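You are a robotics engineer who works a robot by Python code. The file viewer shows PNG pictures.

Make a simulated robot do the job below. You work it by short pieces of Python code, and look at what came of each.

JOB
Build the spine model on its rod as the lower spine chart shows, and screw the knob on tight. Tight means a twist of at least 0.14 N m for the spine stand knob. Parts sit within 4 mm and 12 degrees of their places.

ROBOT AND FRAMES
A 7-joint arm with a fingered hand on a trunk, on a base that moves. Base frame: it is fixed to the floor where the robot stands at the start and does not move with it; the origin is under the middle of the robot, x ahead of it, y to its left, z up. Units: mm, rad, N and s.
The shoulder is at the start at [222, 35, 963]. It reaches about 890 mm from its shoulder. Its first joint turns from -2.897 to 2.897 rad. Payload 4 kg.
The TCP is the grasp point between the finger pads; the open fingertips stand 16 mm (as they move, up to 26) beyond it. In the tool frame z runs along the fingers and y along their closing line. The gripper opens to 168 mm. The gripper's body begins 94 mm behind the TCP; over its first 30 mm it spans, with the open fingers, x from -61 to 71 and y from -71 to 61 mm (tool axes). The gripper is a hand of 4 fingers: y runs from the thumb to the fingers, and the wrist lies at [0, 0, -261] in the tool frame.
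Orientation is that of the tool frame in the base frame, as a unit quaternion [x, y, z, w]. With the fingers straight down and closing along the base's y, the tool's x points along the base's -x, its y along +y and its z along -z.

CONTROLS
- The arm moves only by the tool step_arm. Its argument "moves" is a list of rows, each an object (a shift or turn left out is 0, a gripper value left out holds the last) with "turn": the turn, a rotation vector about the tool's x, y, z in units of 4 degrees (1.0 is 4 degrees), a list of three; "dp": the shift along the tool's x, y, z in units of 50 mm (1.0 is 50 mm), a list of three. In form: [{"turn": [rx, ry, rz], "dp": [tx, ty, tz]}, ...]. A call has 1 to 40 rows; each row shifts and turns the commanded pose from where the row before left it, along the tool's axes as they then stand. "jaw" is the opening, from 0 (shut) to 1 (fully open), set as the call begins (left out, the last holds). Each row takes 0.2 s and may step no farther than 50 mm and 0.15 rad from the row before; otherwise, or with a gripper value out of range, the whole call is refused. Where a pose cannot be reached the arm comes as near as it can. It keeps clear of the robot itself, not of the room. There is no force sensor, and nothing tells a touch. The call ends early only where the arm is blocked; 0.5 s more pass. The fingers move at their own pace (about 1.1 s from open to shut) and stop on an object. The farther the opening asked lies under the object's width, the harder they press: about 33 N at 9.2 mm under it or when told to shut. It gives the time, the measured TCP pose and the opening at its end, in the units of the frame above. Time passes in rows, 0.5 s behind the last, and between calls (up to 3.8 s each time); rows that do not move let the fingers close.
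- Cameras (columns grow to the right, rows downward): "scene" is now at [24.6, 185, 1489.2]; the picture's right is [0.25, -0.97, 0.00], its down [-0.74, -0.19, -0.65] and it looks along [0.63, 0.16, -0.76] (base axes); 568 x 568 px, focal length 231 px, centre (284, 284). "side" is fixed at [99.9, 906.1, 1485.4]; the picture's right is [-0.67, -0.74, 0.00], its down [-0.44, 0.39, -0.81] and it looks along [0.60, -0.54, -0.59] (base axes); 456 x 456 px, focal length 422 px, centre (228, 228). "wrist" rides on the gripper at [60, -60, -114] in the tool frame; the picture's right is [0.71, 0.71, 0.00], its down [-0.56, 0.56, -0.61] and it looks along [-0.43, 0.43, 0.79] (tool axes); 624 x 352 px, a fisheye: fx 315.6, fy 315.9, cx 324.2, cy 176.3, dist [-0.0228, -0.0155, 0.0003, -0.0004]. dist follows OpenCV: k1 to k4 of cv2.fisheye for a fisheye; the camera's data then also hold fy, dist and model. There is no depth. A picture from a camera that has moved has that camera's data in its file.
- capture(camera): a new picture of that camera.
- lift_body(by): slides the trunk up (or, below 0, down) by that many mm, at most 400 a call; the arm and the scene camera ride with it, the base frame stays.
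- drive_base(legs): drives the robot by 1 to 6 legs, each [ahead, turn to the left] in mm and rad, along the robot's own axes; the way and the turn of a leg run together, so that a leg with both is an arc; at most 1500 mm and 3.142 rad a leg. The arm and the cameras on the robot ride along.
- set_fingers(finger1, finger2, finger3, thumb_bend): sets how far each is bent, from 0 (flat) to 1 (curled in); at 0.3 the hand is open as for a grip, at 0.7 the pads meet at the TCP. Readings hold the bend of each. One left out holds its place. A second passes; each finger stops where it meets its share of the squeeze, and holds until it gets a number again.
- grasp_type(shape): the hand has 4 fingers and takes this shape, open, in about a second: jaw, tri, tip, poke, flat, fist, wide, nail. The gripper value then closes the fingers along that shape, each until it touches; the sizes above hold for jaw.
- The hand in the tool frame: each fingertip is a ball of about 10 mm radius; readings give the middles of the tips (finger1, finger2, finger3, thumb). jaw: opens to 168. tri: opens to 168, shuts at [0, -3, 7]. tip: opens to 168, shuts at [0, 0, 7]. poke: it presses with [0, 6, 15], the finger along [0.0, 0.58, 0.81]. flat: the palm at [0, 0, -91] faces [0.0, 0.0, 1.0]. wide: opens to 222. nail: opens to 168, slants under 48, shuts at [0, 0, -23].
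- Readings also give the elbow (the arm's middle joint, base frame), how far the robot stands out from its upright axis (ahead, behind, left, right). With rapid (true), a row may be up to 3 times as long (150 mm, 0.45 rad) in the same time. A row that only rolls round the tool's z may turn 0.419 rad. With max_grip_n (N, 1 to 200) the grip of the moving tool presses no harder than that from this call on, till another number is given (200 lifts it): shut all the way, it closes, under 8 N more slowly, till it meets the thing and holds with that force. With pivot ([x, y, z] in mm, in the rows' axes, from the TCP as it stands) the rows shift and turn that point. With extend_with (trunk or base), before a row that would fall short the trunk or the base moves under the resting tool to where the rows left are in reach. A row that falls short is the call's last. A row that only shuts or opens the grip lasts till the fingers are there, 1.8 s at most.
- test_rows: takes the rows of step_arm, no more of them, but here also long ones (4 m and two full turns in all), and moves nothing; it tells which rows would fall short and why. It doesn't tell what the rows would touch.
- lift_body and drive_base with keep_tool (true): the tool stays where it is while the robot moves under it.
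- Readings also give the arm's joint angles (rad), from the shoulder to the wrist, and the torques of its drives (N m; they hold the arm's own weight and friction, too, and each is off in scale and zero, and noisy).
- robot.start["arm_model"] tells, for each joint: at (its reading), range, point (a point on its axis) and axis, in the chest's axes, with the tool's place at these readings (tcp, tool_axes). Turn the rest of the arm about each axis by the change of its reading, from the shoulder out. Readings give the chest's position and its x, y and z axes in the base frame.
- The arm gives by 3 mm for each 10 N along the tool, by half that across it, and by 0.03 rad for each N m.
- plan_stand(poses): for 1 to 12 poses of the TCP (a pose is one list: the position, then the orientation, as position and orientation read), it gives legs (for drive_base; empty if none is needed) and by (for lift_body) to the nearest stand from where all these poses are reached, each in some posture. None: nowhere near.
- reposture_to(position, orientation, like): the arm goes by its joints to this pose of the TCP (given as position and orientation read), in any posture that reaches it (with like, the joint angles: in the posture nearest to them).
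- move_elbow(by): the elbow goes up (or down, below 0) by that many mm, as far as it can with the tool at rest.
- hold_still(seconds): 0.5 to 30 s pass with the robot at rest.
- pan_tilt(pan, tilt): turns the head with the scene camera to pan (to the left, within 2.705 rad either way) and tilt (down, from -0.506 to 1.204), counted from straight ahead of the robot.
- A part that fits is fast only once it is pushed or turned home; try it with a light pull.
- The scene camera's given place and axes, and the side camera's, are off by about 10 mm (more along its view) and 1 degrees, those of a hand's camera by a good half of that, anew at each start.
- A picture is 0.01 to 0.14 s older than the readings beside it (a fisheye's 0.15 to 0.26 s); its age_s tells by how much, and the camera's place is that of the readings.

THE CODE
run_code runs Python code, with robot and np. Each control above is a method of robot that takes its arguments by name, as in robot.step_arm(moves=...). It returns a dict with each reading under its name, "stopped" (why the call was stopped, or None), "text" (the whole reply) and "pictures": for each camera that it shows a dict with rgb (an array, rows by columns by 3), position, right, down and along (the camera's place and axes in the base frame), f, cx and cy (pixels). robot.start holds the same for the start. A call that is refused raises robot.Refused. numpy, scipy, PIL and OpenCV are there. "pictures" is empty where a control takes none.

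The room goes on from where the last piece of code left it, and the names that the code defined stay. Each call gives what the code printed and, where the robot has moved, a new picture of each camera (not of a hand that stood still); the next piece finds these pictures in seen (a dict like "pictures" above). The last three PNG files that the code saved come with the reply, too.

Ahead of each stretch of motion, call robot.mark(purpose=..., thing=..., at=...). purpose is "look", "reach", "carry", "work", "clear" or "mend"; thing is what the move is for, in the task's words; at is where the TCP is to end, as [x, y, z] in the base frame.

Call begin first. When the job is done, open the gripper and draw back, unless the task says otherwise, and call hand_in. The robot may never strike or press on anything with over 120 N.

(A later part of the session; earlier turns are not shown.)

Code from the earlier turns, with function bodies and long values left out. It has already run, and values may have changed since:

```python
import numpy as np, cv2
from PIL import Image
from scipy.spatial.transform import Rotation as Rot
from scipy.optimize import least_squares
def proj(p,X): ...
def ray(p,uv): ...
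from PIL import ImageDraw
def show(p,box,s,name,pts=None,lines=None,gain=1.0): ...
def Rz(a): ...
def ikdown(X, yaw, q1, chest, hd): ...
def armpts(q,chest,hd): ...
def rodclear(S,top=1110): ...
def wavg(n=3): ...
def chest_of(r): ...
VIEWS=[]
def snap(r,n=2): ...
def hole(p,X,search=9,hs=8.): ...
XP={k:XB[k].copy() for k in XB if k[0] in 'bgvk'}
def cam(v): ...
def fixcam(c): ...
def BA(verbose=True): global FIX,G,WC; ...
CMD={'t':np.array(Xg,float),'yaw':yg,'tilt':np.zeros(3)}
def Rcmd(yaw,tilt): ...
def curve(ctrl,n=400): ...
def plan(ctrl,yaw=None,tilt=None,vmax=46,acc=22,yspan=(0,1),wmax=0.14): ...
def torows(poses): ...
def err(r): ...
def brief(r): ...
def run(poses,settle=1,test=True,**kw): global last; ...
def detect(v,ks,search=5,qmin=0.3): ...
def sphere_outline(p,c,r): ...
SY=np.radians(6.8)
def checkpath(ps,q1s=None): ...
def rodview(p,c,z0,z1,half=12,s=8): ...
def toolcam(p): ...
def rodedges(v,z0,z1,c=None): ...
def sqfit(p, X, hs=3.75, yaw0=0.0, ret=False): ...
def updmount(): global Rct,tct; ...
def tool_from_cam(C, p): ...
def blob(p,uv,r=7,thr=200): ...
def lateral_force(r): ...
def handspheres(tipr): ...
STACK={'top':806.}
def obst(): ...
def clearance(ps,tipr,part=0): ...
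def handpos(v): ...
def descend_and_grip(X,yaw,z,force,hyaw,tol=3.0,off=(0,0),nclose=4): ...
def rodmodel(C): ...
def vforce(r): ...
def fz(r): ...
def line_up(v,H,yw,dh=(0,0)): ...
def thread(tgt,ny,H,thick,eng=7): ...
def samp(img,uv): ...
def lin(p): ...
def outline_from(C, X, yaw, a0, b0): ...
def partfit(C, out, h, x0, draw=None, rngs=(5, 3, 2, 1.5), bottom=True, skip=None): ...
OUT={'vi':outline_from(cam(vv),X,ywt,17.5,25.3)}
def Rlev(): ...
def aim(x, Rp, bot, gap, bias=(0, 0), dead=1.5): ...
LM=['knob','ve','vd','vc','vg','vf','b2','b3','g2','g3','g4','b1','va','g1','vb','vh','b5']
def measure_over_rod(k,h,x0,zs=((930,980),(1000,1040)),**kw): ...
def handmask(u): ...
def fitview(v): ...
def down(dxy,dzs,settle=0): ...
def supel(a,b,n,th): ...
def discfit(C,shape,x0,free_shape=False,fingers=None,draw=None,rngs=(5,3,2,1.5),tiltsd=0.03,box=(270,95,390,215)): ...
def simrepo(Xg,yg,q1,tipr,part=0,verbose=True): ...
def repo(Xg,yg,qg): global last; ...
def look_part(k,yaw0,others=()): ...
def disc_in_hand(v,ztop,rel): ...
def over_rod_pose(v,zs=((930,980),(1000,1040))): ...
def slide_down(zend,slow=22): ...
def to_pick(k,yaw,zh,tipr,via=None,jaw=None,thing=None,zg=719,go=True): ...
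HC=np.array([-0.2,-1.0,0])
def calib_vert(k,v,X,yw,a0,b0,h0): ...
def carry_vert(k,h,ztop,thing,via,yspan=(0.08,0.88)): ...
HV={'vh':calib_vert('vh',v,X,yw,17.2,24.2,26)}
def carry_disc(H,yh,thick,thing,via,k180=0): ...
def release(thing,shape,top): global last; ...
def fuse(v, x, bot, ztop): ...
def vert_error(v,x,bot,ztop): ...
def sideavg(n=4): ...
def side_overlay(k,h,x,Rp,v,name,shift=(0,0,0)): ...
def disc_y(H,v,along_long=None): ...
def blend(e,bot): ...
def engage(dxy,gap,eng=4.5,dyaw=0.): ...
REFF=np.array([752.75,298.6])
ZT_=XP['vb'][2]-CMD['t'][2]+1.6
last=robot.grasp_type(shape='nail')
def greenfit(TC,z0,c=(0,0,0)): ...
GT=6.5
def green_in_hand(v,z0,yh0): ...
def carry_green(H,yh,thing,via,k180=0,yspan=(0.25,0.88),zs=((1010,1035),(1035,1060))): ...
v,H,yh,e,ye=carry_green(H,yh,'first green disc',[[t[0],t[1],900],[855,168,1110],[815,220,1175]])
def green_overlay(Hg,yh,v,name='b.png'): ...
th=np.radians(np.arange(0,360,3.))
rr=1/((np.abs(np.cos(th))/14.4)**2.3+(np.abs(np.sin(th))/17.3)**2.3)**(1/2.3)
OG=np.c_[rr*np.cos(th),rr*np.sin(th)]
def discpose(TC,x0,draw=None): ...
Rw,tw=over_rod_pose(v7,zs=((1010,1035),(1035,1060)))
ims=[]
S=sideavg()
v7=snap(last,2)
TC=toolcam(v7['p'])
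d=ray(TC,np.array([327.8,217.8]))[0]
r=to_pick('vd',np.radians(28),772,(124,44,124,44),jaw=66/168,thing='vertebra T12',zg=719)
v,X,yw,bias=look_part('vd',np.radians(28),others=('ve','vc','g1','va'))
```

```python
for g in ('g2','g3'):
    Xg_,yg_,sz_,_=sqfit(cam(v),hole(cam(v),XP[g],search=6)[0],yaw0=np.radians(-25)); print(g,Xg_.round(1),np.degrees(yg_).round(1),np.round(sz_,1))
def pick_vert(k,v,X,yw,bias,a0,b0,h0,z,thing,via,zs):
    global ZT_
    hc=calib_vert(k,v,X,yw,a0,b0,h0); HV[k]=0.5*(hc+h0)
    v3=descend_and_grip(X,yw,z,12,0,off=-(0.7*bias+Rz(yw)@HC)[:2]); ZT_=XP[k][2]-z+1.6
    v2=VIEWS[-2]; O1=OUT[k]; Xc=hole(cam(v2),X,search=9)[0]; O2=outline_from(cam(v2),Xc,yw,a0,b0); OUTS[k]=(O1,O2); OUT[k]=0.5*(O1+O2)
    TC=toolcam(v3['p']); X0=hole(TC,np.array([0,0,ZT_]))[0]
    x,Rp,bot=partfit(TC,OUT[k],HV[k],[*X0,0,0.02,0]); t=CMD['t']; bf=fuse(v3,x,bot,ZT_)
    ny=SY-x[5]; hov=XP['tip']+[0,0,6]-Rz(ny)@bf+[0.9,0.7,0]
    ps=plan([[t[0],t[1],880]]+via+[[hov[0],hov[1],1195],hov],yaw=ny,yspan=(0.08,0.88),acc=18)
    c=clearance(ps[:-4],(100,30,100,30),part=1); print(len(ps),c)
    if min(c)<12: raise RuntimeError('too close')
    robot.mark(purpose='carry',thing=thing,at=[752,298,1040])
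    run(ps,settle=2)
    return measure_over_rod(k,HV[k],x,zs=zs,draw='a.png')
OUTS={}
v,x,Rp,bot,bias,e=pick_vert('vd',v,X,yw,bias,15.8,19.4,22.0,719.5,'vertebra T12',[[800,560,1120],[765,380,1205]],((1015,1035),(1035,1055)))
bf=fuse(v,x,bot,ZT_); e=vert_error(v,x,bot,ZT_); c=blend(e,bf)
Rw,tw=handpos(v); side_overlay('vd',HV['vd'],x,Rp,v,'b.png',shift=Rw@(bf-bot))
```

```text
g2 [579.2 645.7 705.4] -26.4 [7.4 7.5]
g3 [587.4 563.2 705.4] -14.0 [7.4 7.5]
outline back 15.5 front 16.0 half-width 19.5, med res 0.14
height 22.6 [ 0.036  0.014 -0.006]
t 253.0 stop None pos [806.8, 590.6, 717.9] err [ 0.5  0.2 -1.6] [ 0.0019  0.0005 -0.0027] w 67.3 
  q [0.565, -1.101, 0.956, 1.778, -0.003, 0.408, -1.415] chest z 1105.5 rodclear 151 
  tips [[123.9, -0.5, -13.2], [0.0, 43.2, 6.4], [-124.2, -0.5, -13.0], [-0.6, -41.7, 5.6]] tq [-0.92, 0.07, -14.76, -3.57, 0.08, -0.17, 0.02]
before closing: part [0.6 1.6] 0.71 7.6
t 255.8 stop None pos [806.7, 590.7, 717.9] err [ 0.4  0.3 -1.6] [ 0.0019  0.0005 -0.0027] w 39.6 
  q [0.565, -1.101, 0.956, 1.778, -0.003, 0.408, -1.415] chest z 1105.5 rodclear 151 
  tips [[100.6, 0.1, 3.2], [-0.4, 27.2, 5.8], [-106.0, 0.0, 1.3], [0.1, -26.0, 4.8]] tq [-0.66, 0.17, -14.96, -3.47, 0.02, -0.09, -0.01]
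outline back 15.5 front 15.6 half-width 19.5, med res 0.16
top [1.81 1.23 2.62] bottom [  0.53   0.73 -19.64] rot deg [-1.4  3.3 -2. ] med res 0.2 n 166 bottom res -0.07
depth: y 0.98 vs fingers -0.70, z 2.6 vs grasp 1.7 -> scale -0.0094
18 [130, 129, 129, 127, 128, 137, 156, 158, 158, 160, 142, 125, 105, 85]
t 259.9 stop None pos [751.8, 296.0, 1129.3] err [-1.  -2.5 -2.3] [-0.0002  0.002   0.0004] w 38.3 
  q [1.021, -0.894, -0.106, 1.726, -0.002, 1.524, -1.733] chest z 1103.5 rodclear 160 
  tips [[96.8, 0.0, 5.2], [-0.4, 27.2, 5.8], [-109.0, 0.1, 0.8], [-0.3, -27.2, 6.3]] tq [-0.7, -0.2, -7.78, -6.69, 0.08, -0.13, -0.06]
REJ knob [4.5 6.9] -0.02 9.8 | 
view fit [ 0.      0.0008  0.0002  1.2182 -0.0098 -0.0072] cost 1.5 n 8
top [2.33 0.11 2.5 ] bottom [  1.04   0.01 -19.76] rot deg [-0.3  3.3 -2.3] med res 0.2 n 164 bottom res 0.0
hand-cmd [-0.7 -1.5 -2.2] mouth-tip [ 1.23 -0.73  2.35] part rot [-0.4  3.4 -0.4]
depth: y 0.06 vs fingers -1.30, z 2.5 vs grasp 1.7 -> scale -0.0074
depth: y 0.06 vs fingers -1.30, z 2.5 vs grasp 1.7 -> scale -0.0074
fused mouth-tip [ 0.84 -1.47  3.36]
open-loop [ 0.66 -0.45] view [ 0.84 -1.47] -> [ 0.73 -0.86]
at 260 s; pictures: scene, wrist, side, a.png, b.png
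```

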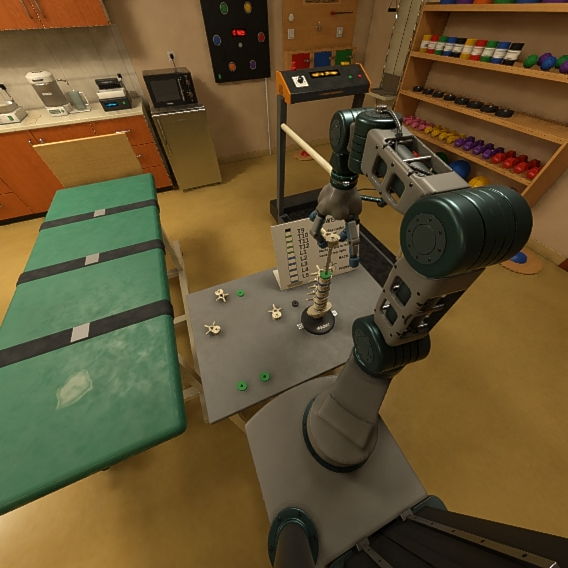

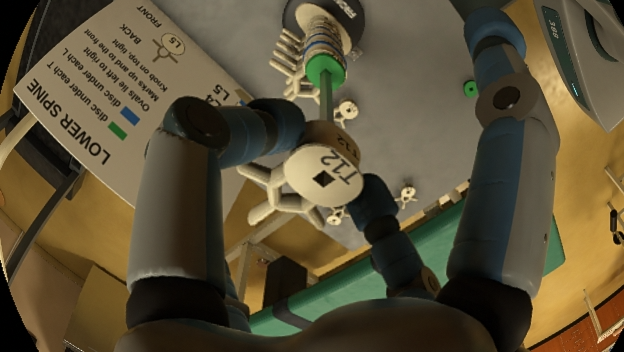

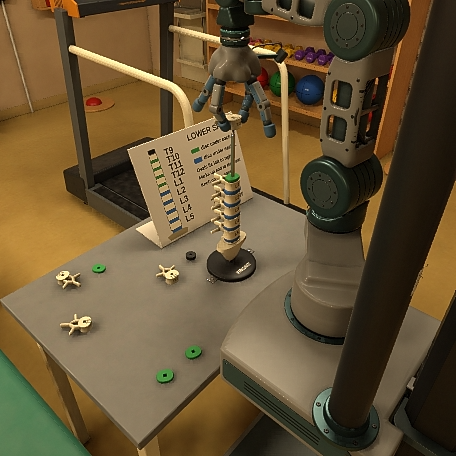

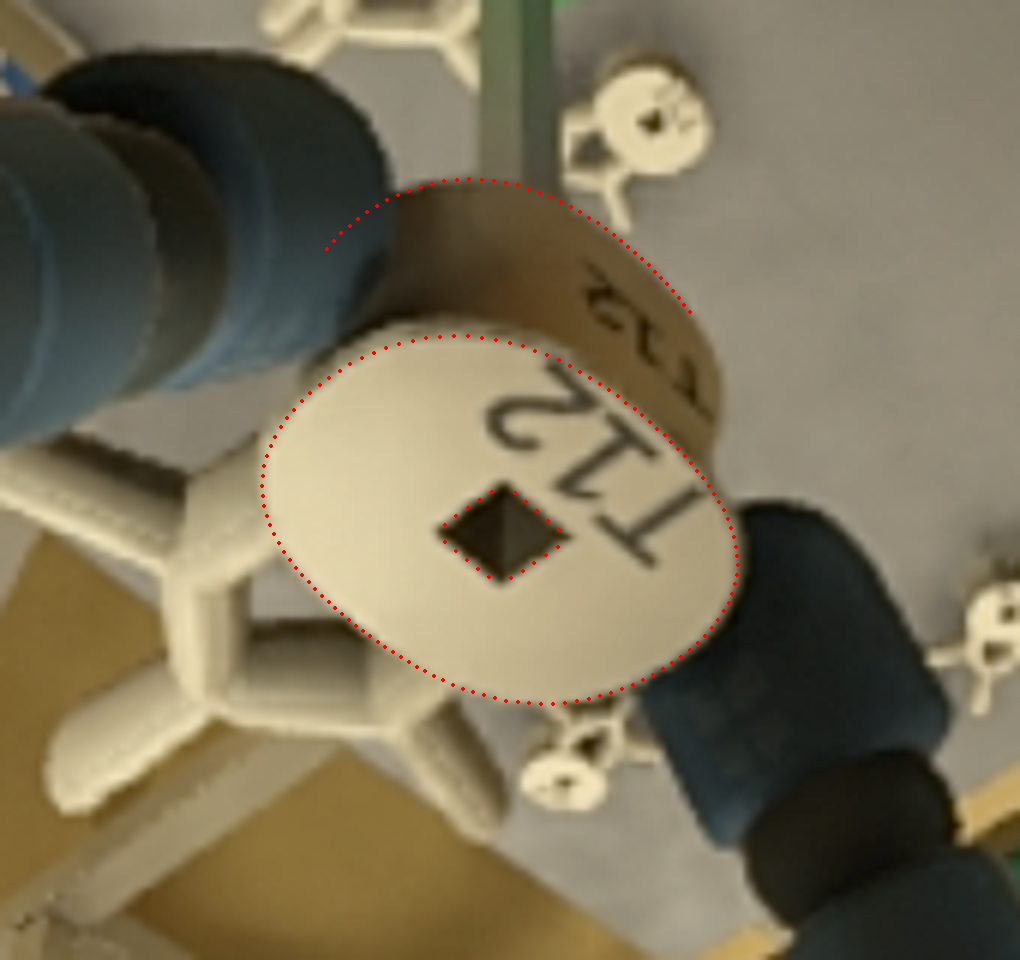

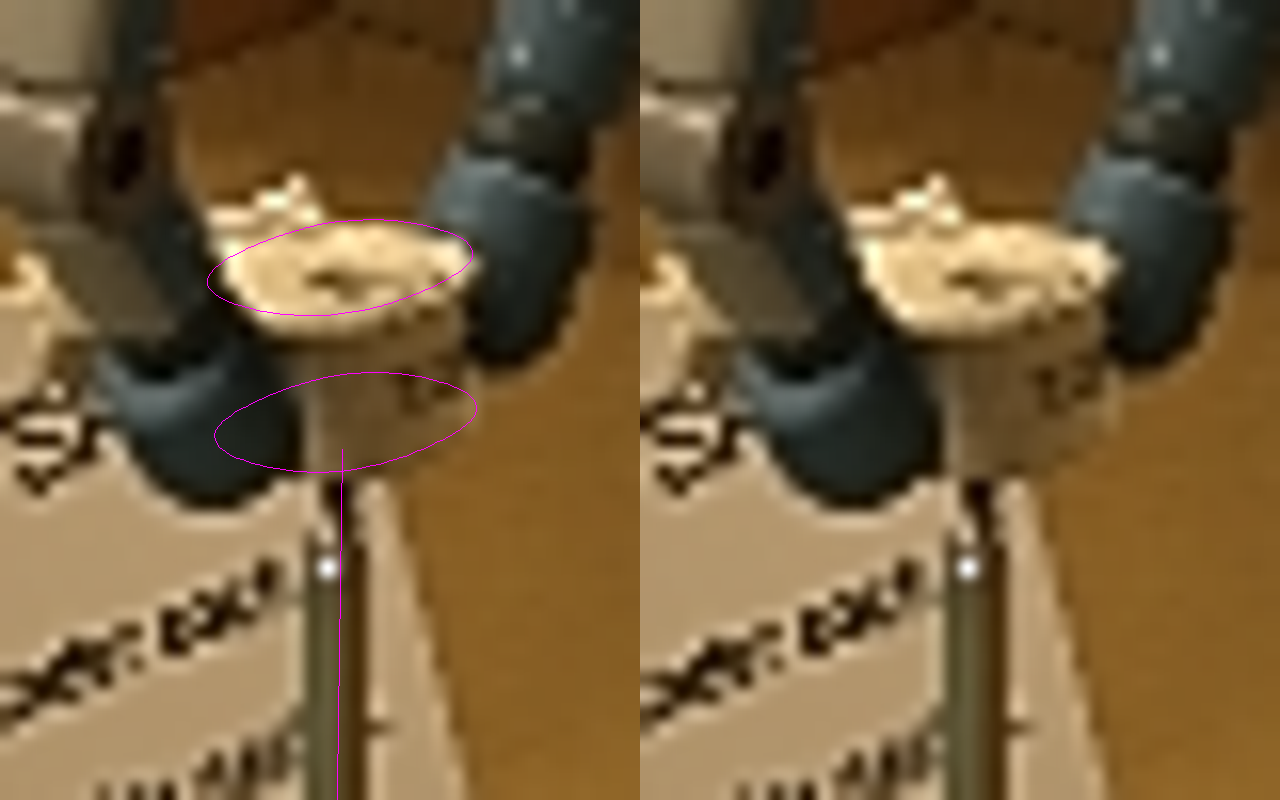

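```python
ok=engage(-c,3.6,4.5,np.radians(0.4)); print(ok)
if ok: r=slide_down(1040,27)
```

```text
t 261.4 stop None pos [752.4, 297.7, 1122.4] err [ 0.4 -1.7 -1.1] [-0.0002  0.002   0.0014] w 38.3 
  q [1.025, -0.902, -0.11, 1.754, 0.0, 1.499, -1.735] chest z 1103.5 rodclear 153 
  tips [[96.8, 0.0, 5.2], [-0.4, 27.2, 5.8], [-109.0, 0.1, 0.8], [-0.3, -27.2, 6.3]] tq [-1.05, 0.49, -7.28, -6.88, -0.07, -0.03, -0.01]
side [ 0.3 -0.5] up 0.6
True
t 263.4 stop None pos [752.6, 299.0, 1096.8] err [ 0.6 -0.4 -1.3] [-0.0002  0.002   0.0014] w 38.1 
  q [1.035, -0.916, -0.106, 1.836, 0.0, 1.412, -1.731] chest z 1103.5 rodclear 128 
  tips [[100.0, 0.2, 4.3], [-0.4, 27.2, 5.8], [-110.6, 0.4, -0.4], [-0.3, -27.2, 6.3]] tq [-0.2, 0.18, -7.27, -6.3, 0.1, -0.17, -0.01]
side [-0.2  0.9] up 0.8
t 264.8 stop None pos [751.8, 300.1, 1038.4] err [-0.2  0.7 -1.6] [-0.0002  0.002   0.0014] w 38.1 
  q [1.051, -0.941, -0.068, 2.002, 0.0, 1.21, -1.724] chest z 1103.5 rodclear 70 
  tips [[100.0, 0.2, 4.3], [-0.4, 27.2, 5.8], [-110.6, 0.4, -0.4], [-0.5, -27.3, 7.4]] tq [-0.4, 0.19, -8.22, -6.32, -0.02, -0.24, -0.04]
side [-0.5  0. ] up -1.3
at 265 s; pictures: scene, wrist, side
```

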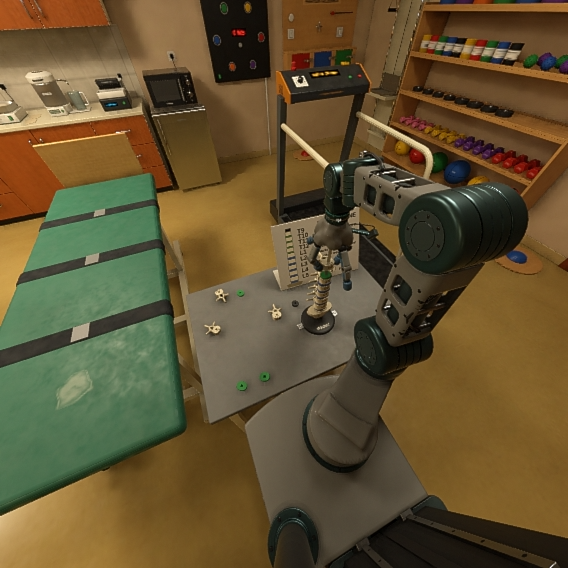

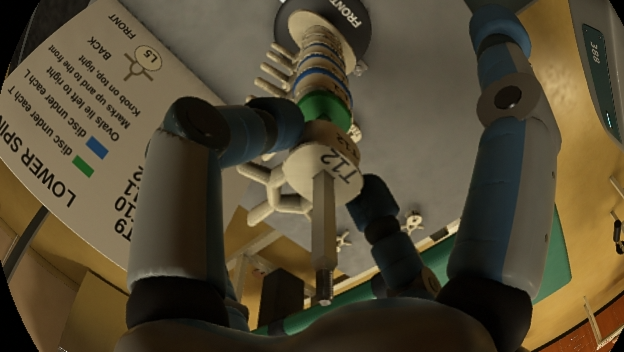

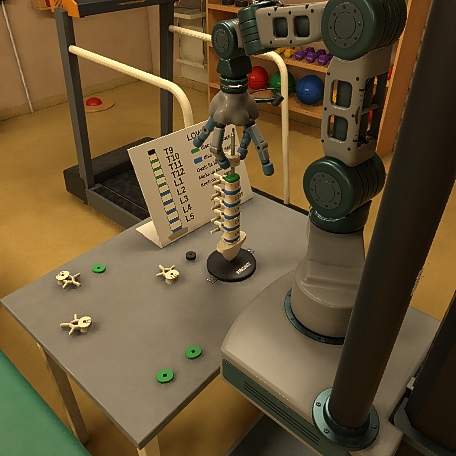

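```python
S=sideavg()
def onz(C,uv,z): d=ray(C,np.array(uv,float))[0]; return C['position']+d*(z-C['position'][2])/d[2]
for uv in ((140,446),(1,302),(220,372),(358,240),(268,200),(100,252)): print(uv,onz(S,uv,699).round())
ch,hd=chest_of(last)
for k,ps_ in (('g3',-14),('g2',-26.4),('g1',-57)):
    u_=np.array([np.cos(np.radians(ps_+90)),np.sin(np.radians(ps_+90))]); print(k,'wings',(XP[k][:2]+127*u_).round(),(XP[k][:2]-127*u_).round())
    for q1 in (0.3,0.8,1.2,1.5): q=ikdown([*XP[k][:2],686],np.radians(ps_-90),q1,ch,hd); print('  ',q1,None if q is None else q.round(2))
STACK['top']=1006.
ps=to_pick('g3',np.radians(-104),730,(124,44,124,44),go=False)
ps2=ps+[(np.array([*XP['g3'][:2],z]),np.radians(-104),np.zeros(3)) for z in (710,695,686)]
print(robot.test_rows(moves=torows(ps2))['text'])
```

```text
(140, 446) [487. 765. 699.]
(1, 302) [1030.  831.  699.]
(220, 372) [508. 550. 699.]
(358, 240) [579. -68. 699.]
(268, 200) [917. -26. 699.]
(100, 252) [1045.  547.  699.]
g3 wings [617. 687.] [556. 440.]
   0.3 [ 0.3  -1.35  0.93  2.52  0.   -0.31  1.43]
   0.8 [ 0.8  -1.84  0.92  2.24  0.   -0.02  1.42]
   1.2 [ 1.2  -2.15  0.97  2.01  0.    0.17  1.32]
   1.5 None
g2 wings [635. 760.] [522. 532.]
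   0.3 [ 0.3  -1.51  0.92  2.27  0.   -0.04  1.8 ]
   0.8 [ 0.8  -1.97  0.98  1.94  0.    0.22  1.75]
   1.2 [ 1.2  -2.27  1.07  1.67  0.    0.4   1.66]
   1.5 None
g1 wings [1087.  656.] [874. 517.]
   0.3 [ 0.3  -0.57  1.39  0.92  0.    0.83  1.39]
   0.8 None
   1.2 None
   1.5 None
20 [20, 25, 23, 34, 54, 70, 89, 79, 76, 82, 98, 102, 115, 133, 152, 170, 178, 183, 187, 188]
every row is in reach
fingertips at the last pose, as now bent (base frame): [[611.0, 660.0, 681.0], [613.0, 557.0, 679.0], [560.0, 456.0, 686.0], [561.0, 570.0, 678.0]]
at 265 s; pictures: scene, wrist, side
```

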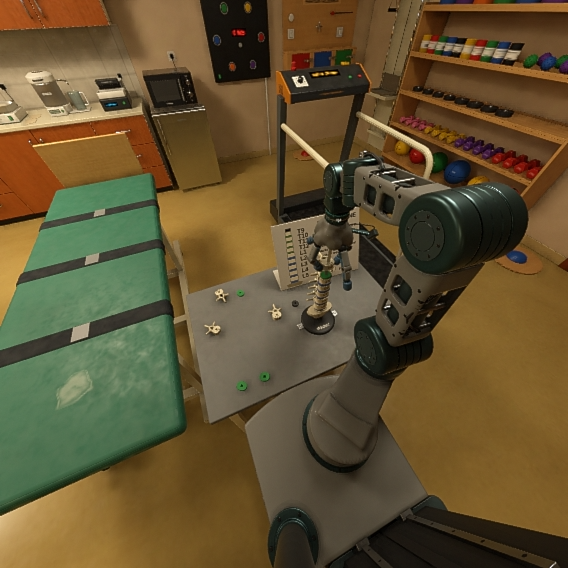

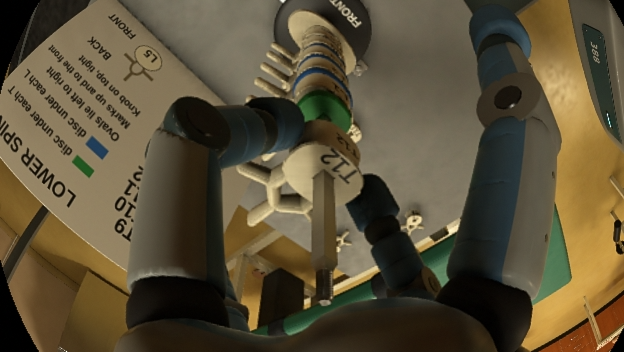

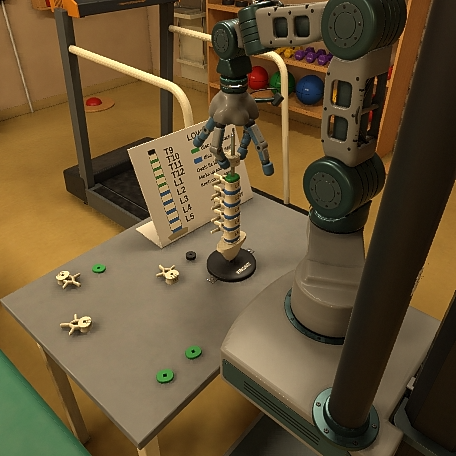

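```python
release('vertebra T12','nail',1006.)
LM.remove('g3')
r=to_pick('g3',np.radians(-104),725,(124,44,124,44),jaw=42/168,thing='second green disc',zg=688)
r=last; v,X,yw,bias=look_part('g3',np.radians(-14),others=('g2',))
```

```text
20 [20, 25, 23, 35, 55, 70, 90, 79, 77, 83, 97, 102, 116, 134, 152, 170, 177, 183, 187, 189]
t 270.2 stop None pos [585.5, 560.7, 723.7] err [-1.2 -2.6 -1.3] [-0.006  -0.0021 -0.0023] w 42.7 
  q [0.899, -1.929, 0.775, 2.264, 0.005, 0.108, 1.395] chest z 1103.9 rodclear 205 
  tips [[123.7, 0.7, -13.5], [0.0, 31.2, -23.0], [-123.9, -0.2, -13.2], [-0.5, -31.3, -22.8]] tq [-0.2, 0.0, -11.7, -1.72, -0.11, -0.23, -0.02]
g3 [-2.4 -0.5] 0.8 7.3 | 
REJ g2 [nan nan] 0.7 0.0 | 
g3 seen at [584.3 562.8 705.4] yaw -12.2 [7.45 7.42] [ 0.032 -0.011  0.001 -0.022] off map 2.5
view fit [-0.0004  0.0006  0.0001  2.1343  0.591   0.0276] cost 3.3 n 8
hand-cmd [-0.2 -2.3 -1.8] part [586.6 563.3 705.4]
at 270 s; pictures: scene, wrist, side, a.png
```

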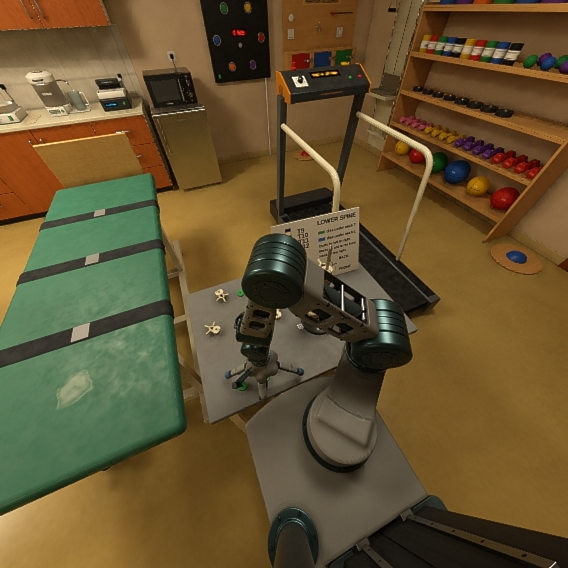

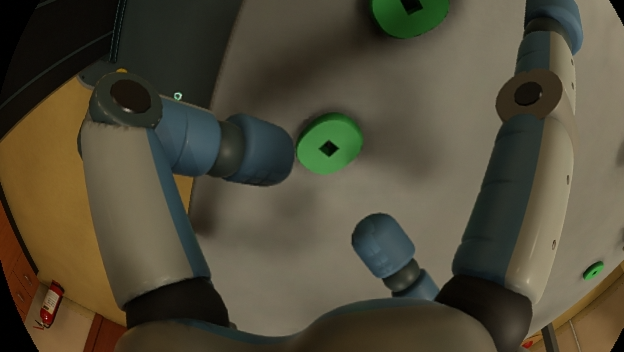

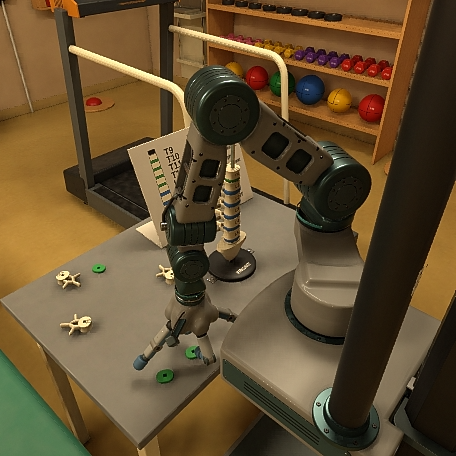

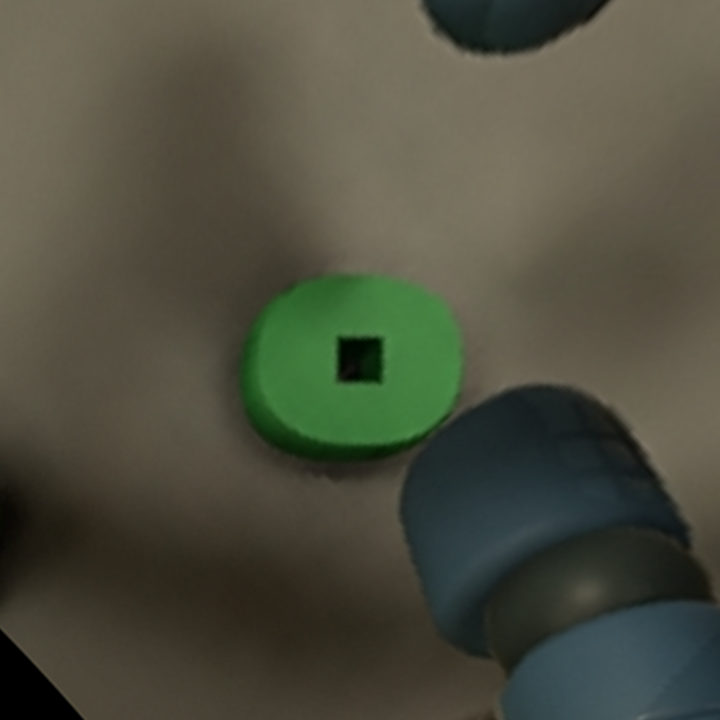

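```python
def nail_pick(X,hy,bias,thing,z=686.8,zt=(15,19),yh0=np.pi/2):
    tg=X[:2]-(0.7*bias+Rz(hy)@HC)[:2]
    ps=plan([[tg[0],tg[1],704],[tg[0],tg[1],698]],yaw=hy,vmax=14,acc=12)+[(np.array([tg[0],tg[1],zz]),hy,np.zeros(3)) for zz in np.linspace(698,z,4)[1:]]
    r=run(ps,settle=1); up=fz(r); v=snap(r,2); TC=toolcam(v['p'])
    H,uv,q,sz=hole(TC,np.array([0,-1,16.]),search=9); H,yh,s2,_=sqfit(TC,H,yaw0=yh0); print('up',up,'disc at z=16:',H.round(1),np.degrees(yh).round(1),np.round(s2,2),round(q,2))
    if not(6<up<22) or q<0.4 or np.hypot(H[0],H[1]+1)>3.2: raise RuntimeError('not as expected; not closing')
    r=run([],settle=3,test=False,jaw=0,max_grip_n=5); v=snap(r,2); H0,yh=green_in_hand(v,16.2,yh)
    robot.mark(purpose='carry',thing=thing,at=[752,298,1036])
    t=CMD['t']; r=run([(t+[0,0,d],CMD['yaw'],CMD['tilt']) for d in (6,14,22,30,38)],settle=0)
    v=snap(r,2); H,yh=green_in_hand(v,16.2,yh); show(v['p'],(270,120,390,250),7,'a.png',gain=1.4)
    if np.linalg.norm(H-H0)>2: raise RuntimeError('moved in the pinch')
    return H,yh
H,yh=nail_pick(X,yw-np.pi/2,bias,'second green disc'); Hg=H.copy(); t=CMD['t']
v,H,yh,e,ye=carry_green(H,yh,'second green disc',[[t[0],t[1],900],[610,525,1110],[690,395,1178]],zs=((1030,1045),(1045,1062)))
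c=blend(e,H-[0,0,GT]); green_overlay(H,yh,v)
```

```text
t 272.2 stop None pos [588.3, 565.5, 691.7] err [0.6 1.  4.9] [-0.0034 -0.0053 -0.0034] w 42.7 
  q [0.874, -1.908, 0.908, 2.201, 0.005, 0.033, 1.367] chest z 1104.0 rodclear 203 
  tips [[127.8, 0.6, -16.3], [0.0, 31.2, -23.0], [-127.6, 0.4, -14.8], [-0.5, -31.3, -22.8]] tq [-0.71, 0.11, -8.01, -0.22, -0.12, -0.17, 0.01]
up 18.4 disc at z=16: [ 0.9 -1.3 16. ] 89.7 [7.48 7.45] 0.77
t 274.0 stop None pos [587.7, 565.9, 692.2] err [0.  1.4 5.4] [ 0.001  -0.0044 -0.0049] w 21.8 
  q [0.876, -1.908, 0.906, 2.203, 0.003, 0.031, 1.367] chest z 1104.6 rodclear 202 
  tips [[126.2, -0.2, -15.1], [0.2, 19.6, -23.8], [-127.6, 0.4, -14.8], [0.2, -18.5, -23.6]] tq [-0.36, 0.22, -7.31, -0.06, -0.09, -0.06, -0.01]
green in hand [ 0.84 -0.92 16.2 ] -> [ 1.11 -0.64 15.75] yaw 90.0 [7.27 7.41] fingers -0.75 q 0.75
t 275.5 stop None pos [587.1, 563.2, 723.9] err [-0.6 -1.3 -0.9] [-0.0003 -0.0028 -0.0049] w 21.8 
  q [0.883, -1.915, 0.773, 2.274, 0.003, 0.093, 1.367] chest z 1104.5 rodclear 203 
  tips [[107.3, 0.0, 1.8], [0.2, 19.6, -23.8], [-105.3, 0.1, 0.9], [0.2, -18.5, -23.6]] tq [-1.15, 0.47, -11.62, -1.89, -0.02, -0.05, 0.04]
green in hand [ 0.7  -1.13 16.2 ] -> [ 1.01 -0.82 15.71] yaw 90.8 [7.36 7.42] fingers -0.75 q 0.69
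18 [191, 189, 189, 194, 202, 193, 182, 169, 162, 142, 118, 97, 84, 75] yaw -84.0
t 279.7 stop None pos [752.0, 297.8, 1102.0] err [-0.5 -1.2 -2. ] [ 0.0043 -0.0012 -0.0057] w 19.4 
  q [1.218, -1.141, -0.012, 1.719, -0.023, 1.431, -0.037] chest z 1104.6 rodclear 134 
  tips [[101.9, 0.2, 2.2], [-0.2, 19.0, -23.9], [-104.4, -0.1, 2.4], [0.2, -18.5, -23.6]] tq [-0.87, -0.16, -7.87, -5.5, 0.05, 0.11, -0.06]
knob [ 0.5 -0.3] 0.72 5.9 | 
view fit [ 0.0006  0.0002  0.0001 -0.3707 -0.121  -0.1175] cost 0.4 n 10
green in hand [ 0.21 -1.27 15.71] -> [ 0.45 -1.02 15.3 ] yaw 86.2 [7.28 7.48] fingers -1.05 q 0.69
hand-cmd [-1.2 -2.1 -2. ] mouth-tip [-1.54 -1.62  3.57] yaw err -4.8
open-loop [-1.22 -0.14] view [-1.54 -1.62] -> [-1.35 -0.74]
at 280 s; pictures: scene, wrist, side, a.png, b.png
```

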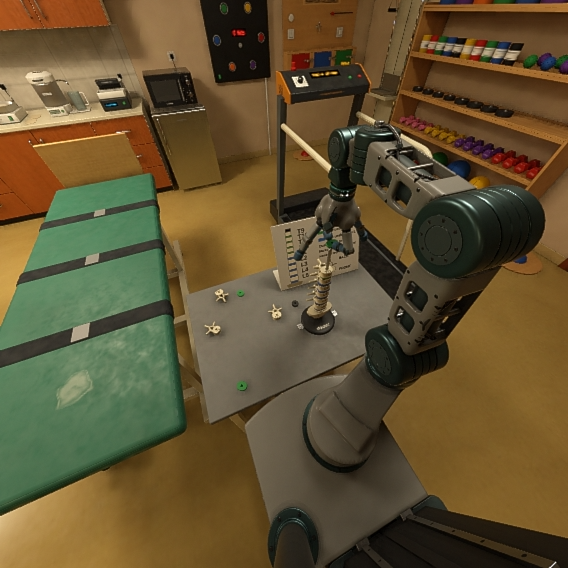

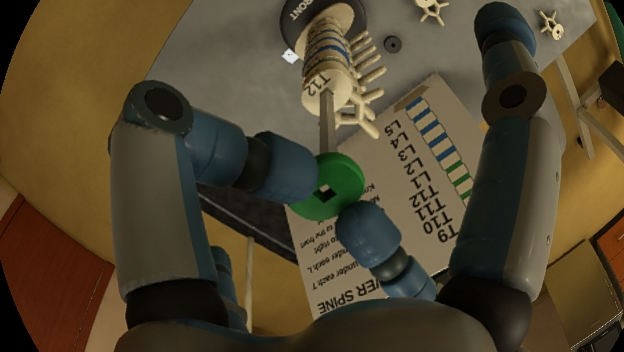

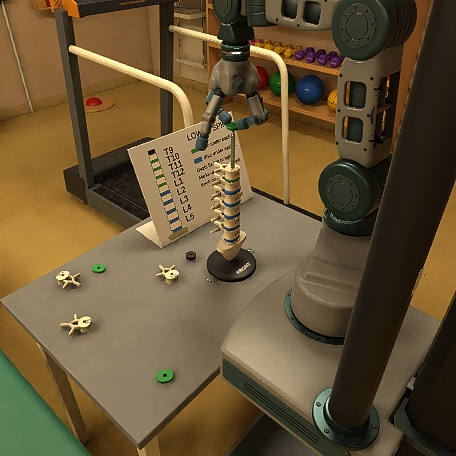

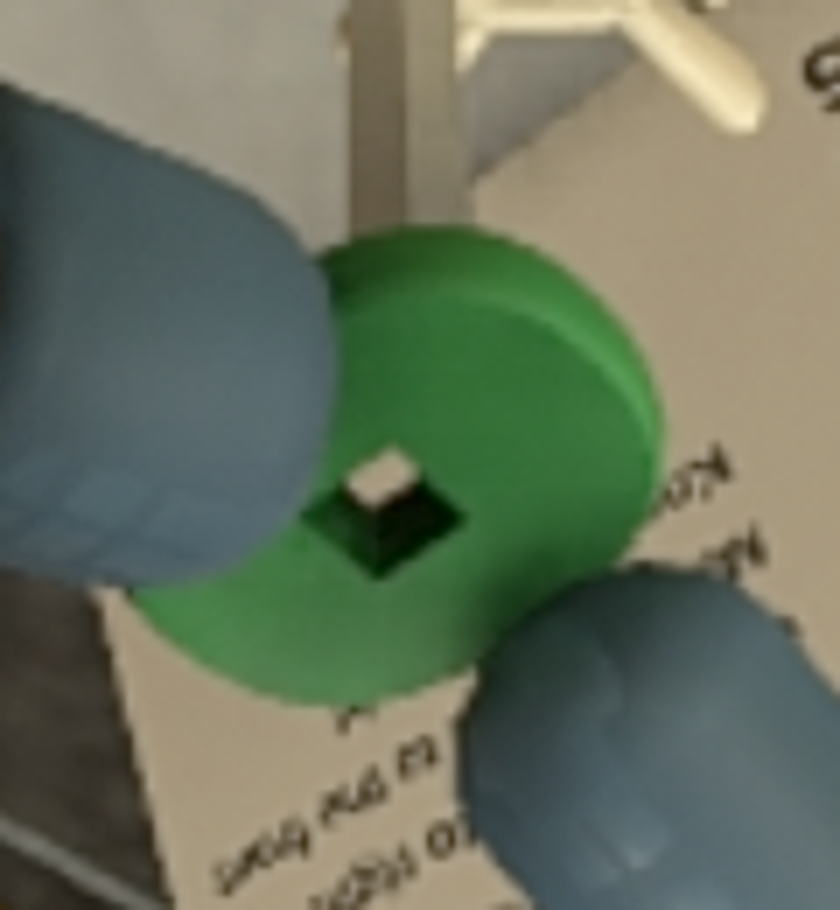

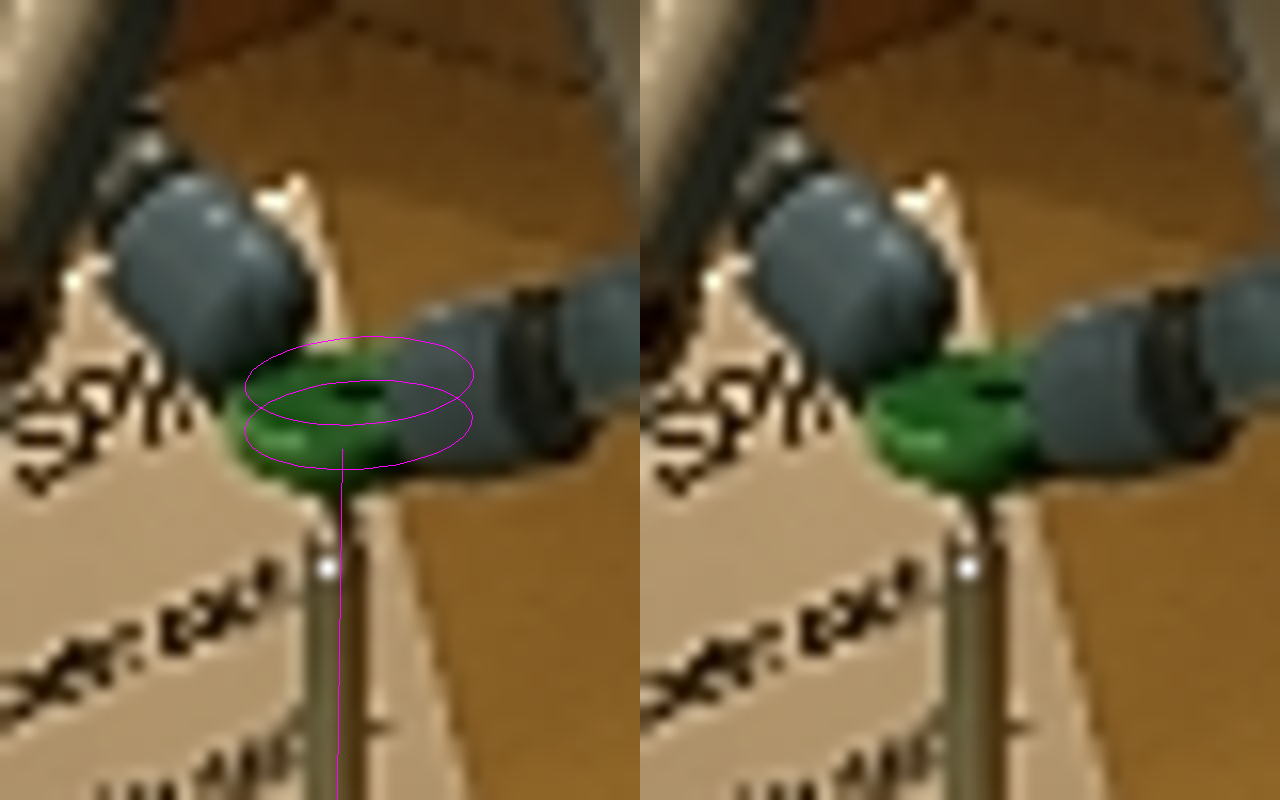

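```python
def greenpose(TC,H,yh,O=None,draw=None,zprior=16.0):
    O=OG if O is None else O
    I=lin(TC)**0.5; tn=np.roll(O,-1,0)-np.roll(O,1,0); nr=np.c_[tn[:,1],-tn[:,0]]; nr/=np.linalg.norm(nr,axis=1)[:,None]
    cd=Rz(-yh)[:2,:2]@(TC['position']-H)[:2]; cd/=np.linalg.norm(cd); free=np.abs(O[:,1])>8.5
    far=(nr@cd<-0.15)&free; near=(nr@cd>0.3)&free
    M=[np.c_[O[far],0*O[far,0]],np.c_[O[near],0*O[near,0]-GT]]; N=[np.c_[nr[far],0*nr[far,0]],np.c_[nr[near],0*nr[near,0]]]; W=[np.ones(far.sum())*0.5,np.ones(near.sum())*0.5]
    for k in range(4):
        Rk=Rz(k*np.pi/2); n_=Rk@[1,0,0]; M.append(np.array([Rk@[3.75,t,0] for t in np.linspace(-2.6,2.6,7)])); N.append(np.tile(n_,(7,1))); W.append(np.ones(7))
    M=np.vstack(M); N=np.vstack(N); W=np.concatenate(W); x=np.r_[H,0,0,yh]
    Rx=lambda x:Rot.from_rotvec([x[3],x[4],0]).as_matrix()@Rz(x[5]); pj=lambda x,M:proj(TC,M@Rx(x).T+x[:3])
    for rng in (2.5,1.6,1.2):
        u=pj(x,M); tg=pj(x,M+0.1*np.c_[-N[:,1],N[:,0],N[:,2]])-u; n2=np.c_[tg[:,1],-tg[:,0]]; n2/=np.linalg.norm(n2,axis=1)[:,None]
        d=np.arange(-rng,rng+.01,.1); Q=u[:,None]+d[None,:,None]*n2[:,None]
        gr=np.linalg.norm(np.gradient(np.stack([samp(I[...,c],Q) for c in range(3)],-1),axis=1),axis=2); i=gr.argmax(1); e=u+d[i][:,None]*n2; w=W*np.clip(gr.max(1)/0.006,0,1)*(i>0)*(i<len(d)-1)
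        s=least_squares(lambda x:np.r_[((pj(x,M)-e)*n2).sum(1)*w,(x[2]-zprior)*0.6,x[3]*6],x,loss='cauchy',f_scale=0.4,x_scale=[1,1,1,.02,.02,.02]); x=s.x
    bot=x[:3]-GT*Rx(x)[:,2]; print('green top',x[:3].round(2),'bottom',bot.round(2),'tilt/yaw',np.degrees(x[3:]).round(1),'res',np.median(abs(s.fun)).round(2))
    if draw:
        box=(270,135,390,235); im=show(TC,box,8,None,gain=1.4); dr=ImageDraw.Draw(im)
        for q in pj(x,M): a,b=(q[0]+.5-box[0])*8,(q[1]+.5-box[1])*8; dr.ellipse([a-1.5,b-1.5,a+1.5,b+1.5],fill=(255,0,0))
        im.save(draw)
    return x,bot
for vv in VIEWS[-12:]:
    if abs(vv['r']['grip_width']-21)<3 and vv['r']['position'][2]>700 and vv['r']['time']<242: greenpose(toolcam(vv['p']),np.array([-1.1,-1.5,16.2]),np.radians(85))
for vv in VIEWS[-4:]: xg,bg=greenpose(toolcam(vv['p']),np.array([0.5,-1,16.]),np.radians(89),draw='a.png')
```

```text
green top [-1.61 -2.45 17.39] bottom [-1.8  -2.54 10.9 ] tilt/yaw [-0.8  1.7 87.7] res 0.15
green top [-0.86 -3.2  18.86] bottom [-1.14 -3.51 12.37] tilt/yaw [-2.7  2.5 92.4] res 0.16
green top [-0.42 -2.41 18.16] bottom [-0.7  -2.55 11.67] tilt/yaw [-1.2  2.5 92.4] res 0.15
green top [ 0.31 -1.52 16.51] bottom [ 0.34 -1.65 10.01] tilt/yaw [-1.1 -0.3 91.1] res 0.12
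green top [-0.27 -1.97 16.42] bottom [-0.2  -2.06  9.92] tilt/yaw [-0.8 -0.7 87.3] res 0.14
at 280 s; pictures: a.png
```

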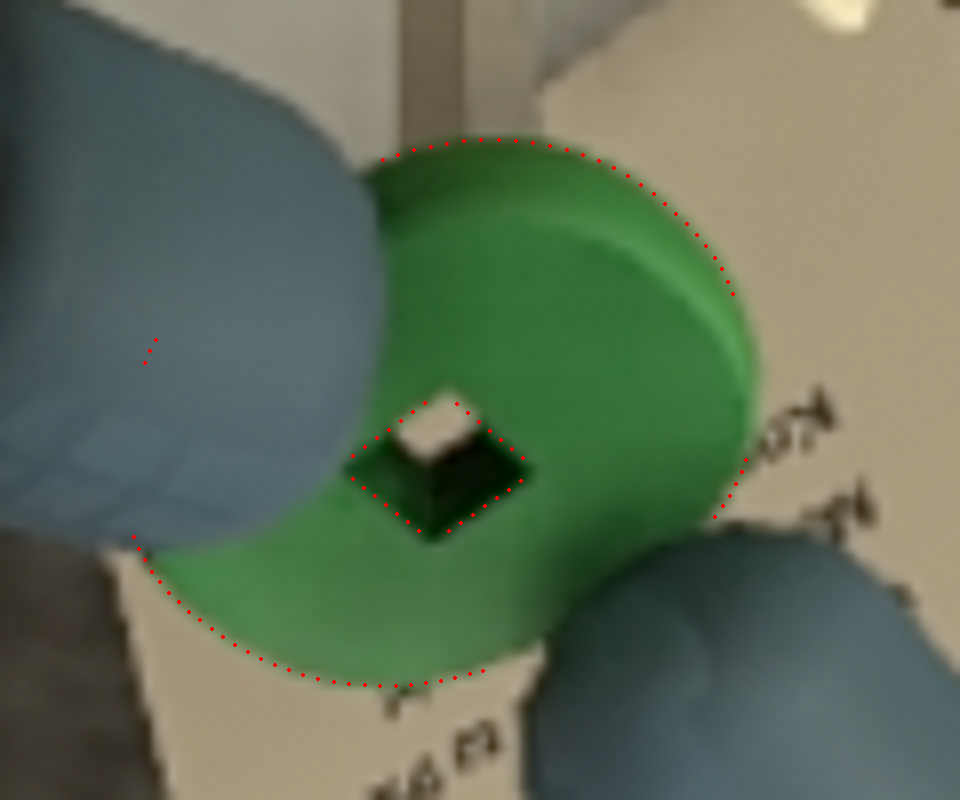

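```python
t=CMD['t'].copy(); y_=CMD['yaw']+np.radians(4.3)
r=run([(t+[1.7,1.4,-d],y_,CMD['tilt']) for d in (0,0.5,2,3.5,5,6.5,8,10,12)],settle=0); print('side',lateral_force(r),'up',fz(r))
v7=snap(last,2); show(v7['p'],(270,120,390,250),7,'a.png',gain=1.4)
```

```text
t 281.8 stop None pos [752.6, 299.8, 1090.7] err [-1.6 -0.6 -1.3] [-0.0026 -0.0031 -0.0057] w 19.7 
  q [1.22, -1.157, -0.003, 1.751, 0.003, 1.393, -0.12] chest z 1104.5 rodclear 122 
  tips [[101.9, 0.2, 2.2], [-0.2, 18.5, -23.7], [-104.4, -0.1, 2.4], [-0.2, -19.1, -23.2]] tq [-0.24, 0.18, -8.64, -6.42, 0.02, -0.16, 0.0]
side [-0.2  0.4] up 0.4
at 282 s; pictures: scene, wrist, side, a.png
```

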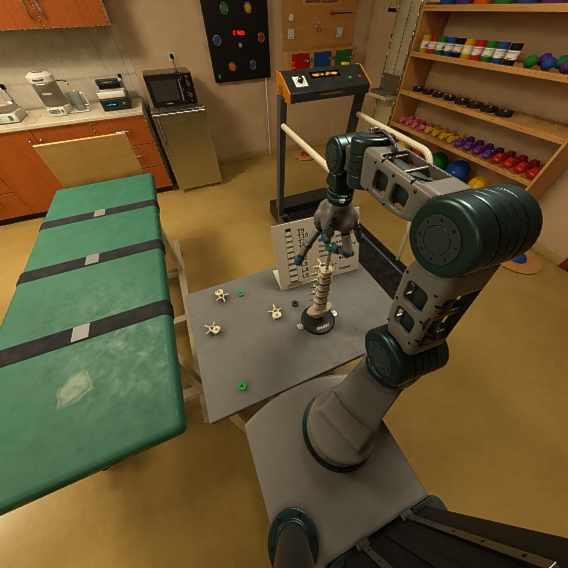

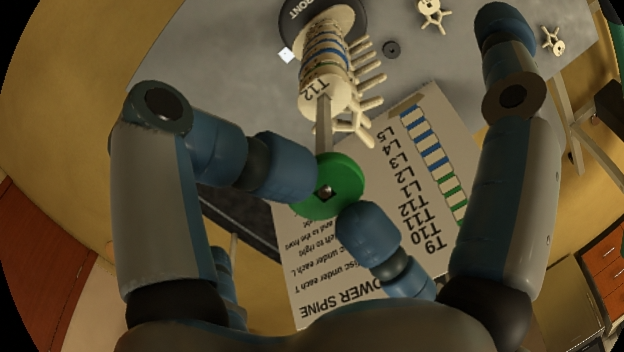

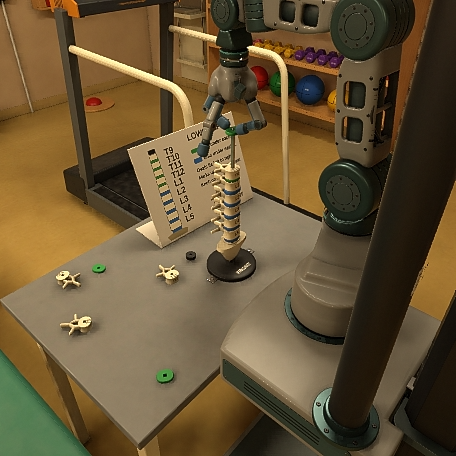

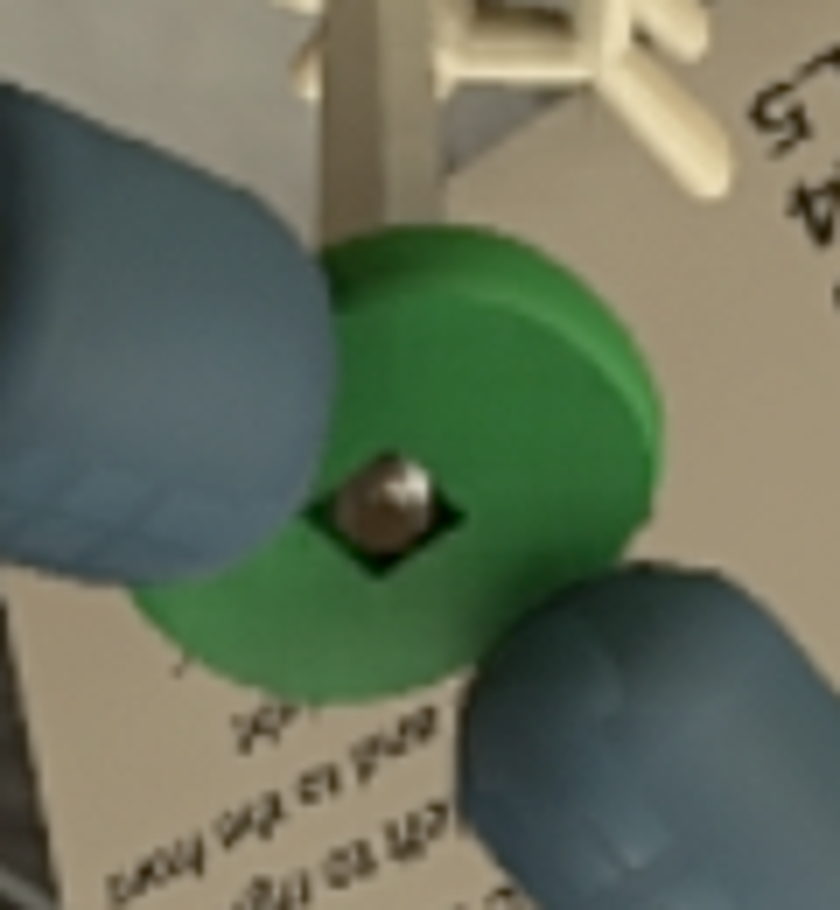

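```python
r=down((0,0),list(np.arange(2,20.1,2.)),settle=0)
assert fz(r)<4
r=run(plan([[*CMD['t'][:2],1036]],vmax=12,acc=6),settle=0); print('side',lateral_force(r),'up',fz(r))
ch,hd=chest_of(last)
for z in (1000,850,719):
  print(z,[(q1,round(rodclear(armpts(q,ch,hd)))) for q1 in (0.4,0.7,1.0,1.2,1.4) for q in [ikdown([813,458,z],0.03,q1,ch,hd)] if q is not None])
STACK['top']=1013.; ps=to_pick('ve',np.radians(2),772,(124,44,124,44),go=False)
```

```text
t 284.2 stop None pos [753.8, 299.3, 1072.3] err [-0.4 -1.1  0.3] [-0.0026 -0.0031 -0.0057] w 19.0 
  q [1.229, -1.168, 0.005, 1.806, 0.003, 1.325, -0.119] chest z 1104.5 rodclear 103 
  tips [[101.9, 0.2, 2.2], [-0.3, 19.4, -24.0], [-104.4, -0.1, 2.4], [-0.2, -19.1, -23.2]] tq [-0.35, 0.28, -8.4, -6.47, -0.03, -0.23, 0.04]
side [-0.5  0. ] up 1.3
t 285.7 stop None pos [753.9, 299.3, 1035.4] err [-0.3 -1.1 -0.6] [-0.0026 -0.0031 -0.0057] w 18.9 
  q [1.241, -1.182, 0.037, 1.897, 0.002, 1.204, -0.115] chest z 1104.5 rodclear 67 
  tips [[101.9, 0.2, 2.2], [-0.3, 19.4, -24.0], [-104.4, -0.1, 2.4], [-0.2, -19.1, -23.2]] tq [-0.45, 0.18, -8.94, -6.45, -0.05, -0.22, 0.01]
side [-0.4 -0.2] up 0.5
1000 [(0.4, 140), (0.7, 140), (1.0, 140), (1.2, 140), (1.4, 138)]
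850 [(0.4, 102), (0.7, 93), (1.0, 85), (1.2, 82), (1.4, 81)]
719 [(0.4, 99), (0.7, 88), (1.0, 76), (1.2, 71), (1.4, 68)]
16 [16, 24, 23, 39, 60, 69, 73, 68, 52, 29, 25, 29, 32, 25, 25, 25]
at 286 s; pictures: scene, wrist, side
```

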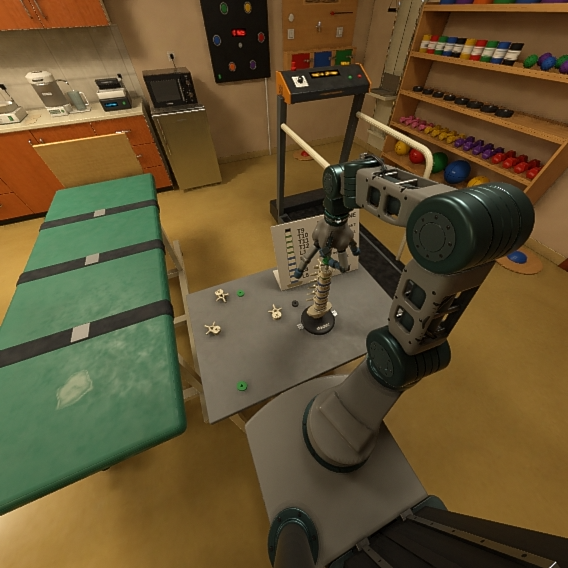

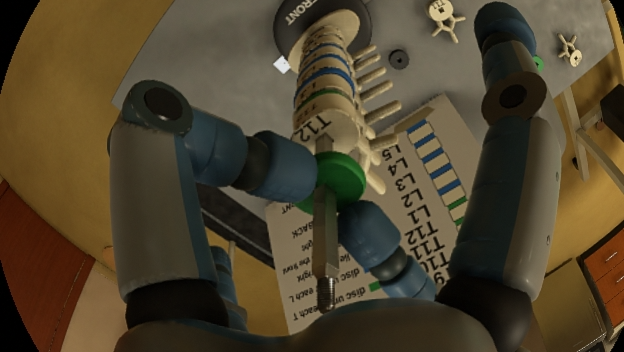

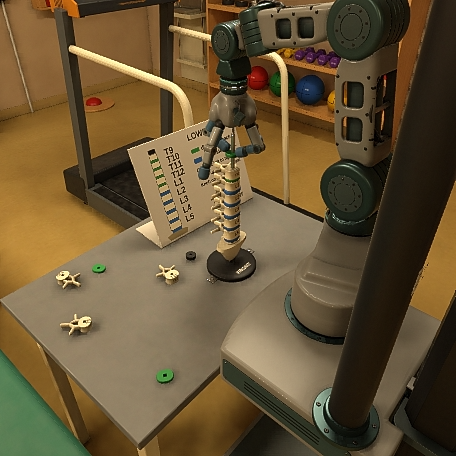

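```python
release('second green disc','tip',1013.)
LM.remove('ve')
r=to_pick('ve',np.radians(2),772,(124,44,124,44),jaw=64/168,thing='vertebra T11',zg=719)
v,X,yw,bias=look_part('ve',np.radians(2),others=('knob','vc','g1','va'))
```

```text
16 [16, 24, 23, 39, 60, 69, 73, 68, 52, 29, 25, 29, 32, 25, 25, 25]
t 290.2 stop None pos [813.5, 457.3, 771.8] err [ 0.5 -0.8 -0.2] [-0.002  -0.     -0.0029] w 62.1 
  q [0.988, -1.281, 0.782, 1.84, 0.002, 0.52, -1.189] chest z 1102.1 rodclear 81 
  tips [[123.3, 0.2, -12.9], [0.3, 41.4, 6.5], [-123.7, -0.1, -13.4], [0.0, -40.9, 7.2]] tq [-0.75, -0.12, -14.02, -3.9, 0.11, -0.17, 0.03]
ve [1.5 0.9] 0.73 7.4 | 
knob [0.9 1.8] 0.81 6.3 | REJ vc [6.8 6. ] 0.12 8.0 | g1 [ 1.2 -0.3] 0.74 6.8 | REJ va [-2.6  5.7] 0.02 8.3 | 
ve seen at [814.6 459.1 719. ] yaw -0.4 [7.55 7.45] [-0.032  0.008  0.004  0.02 ] off map 1.8
view fit [ 0.0018  0.0013 -0.0016  0.2418 -0.655  -2.7364] cost 6.9 n 12
hand-cmd [-0.7 -1.6  2.2] part [813.1 458.2 719. ]
at 290 s; pictures: scene, wrist, side, a.png
```

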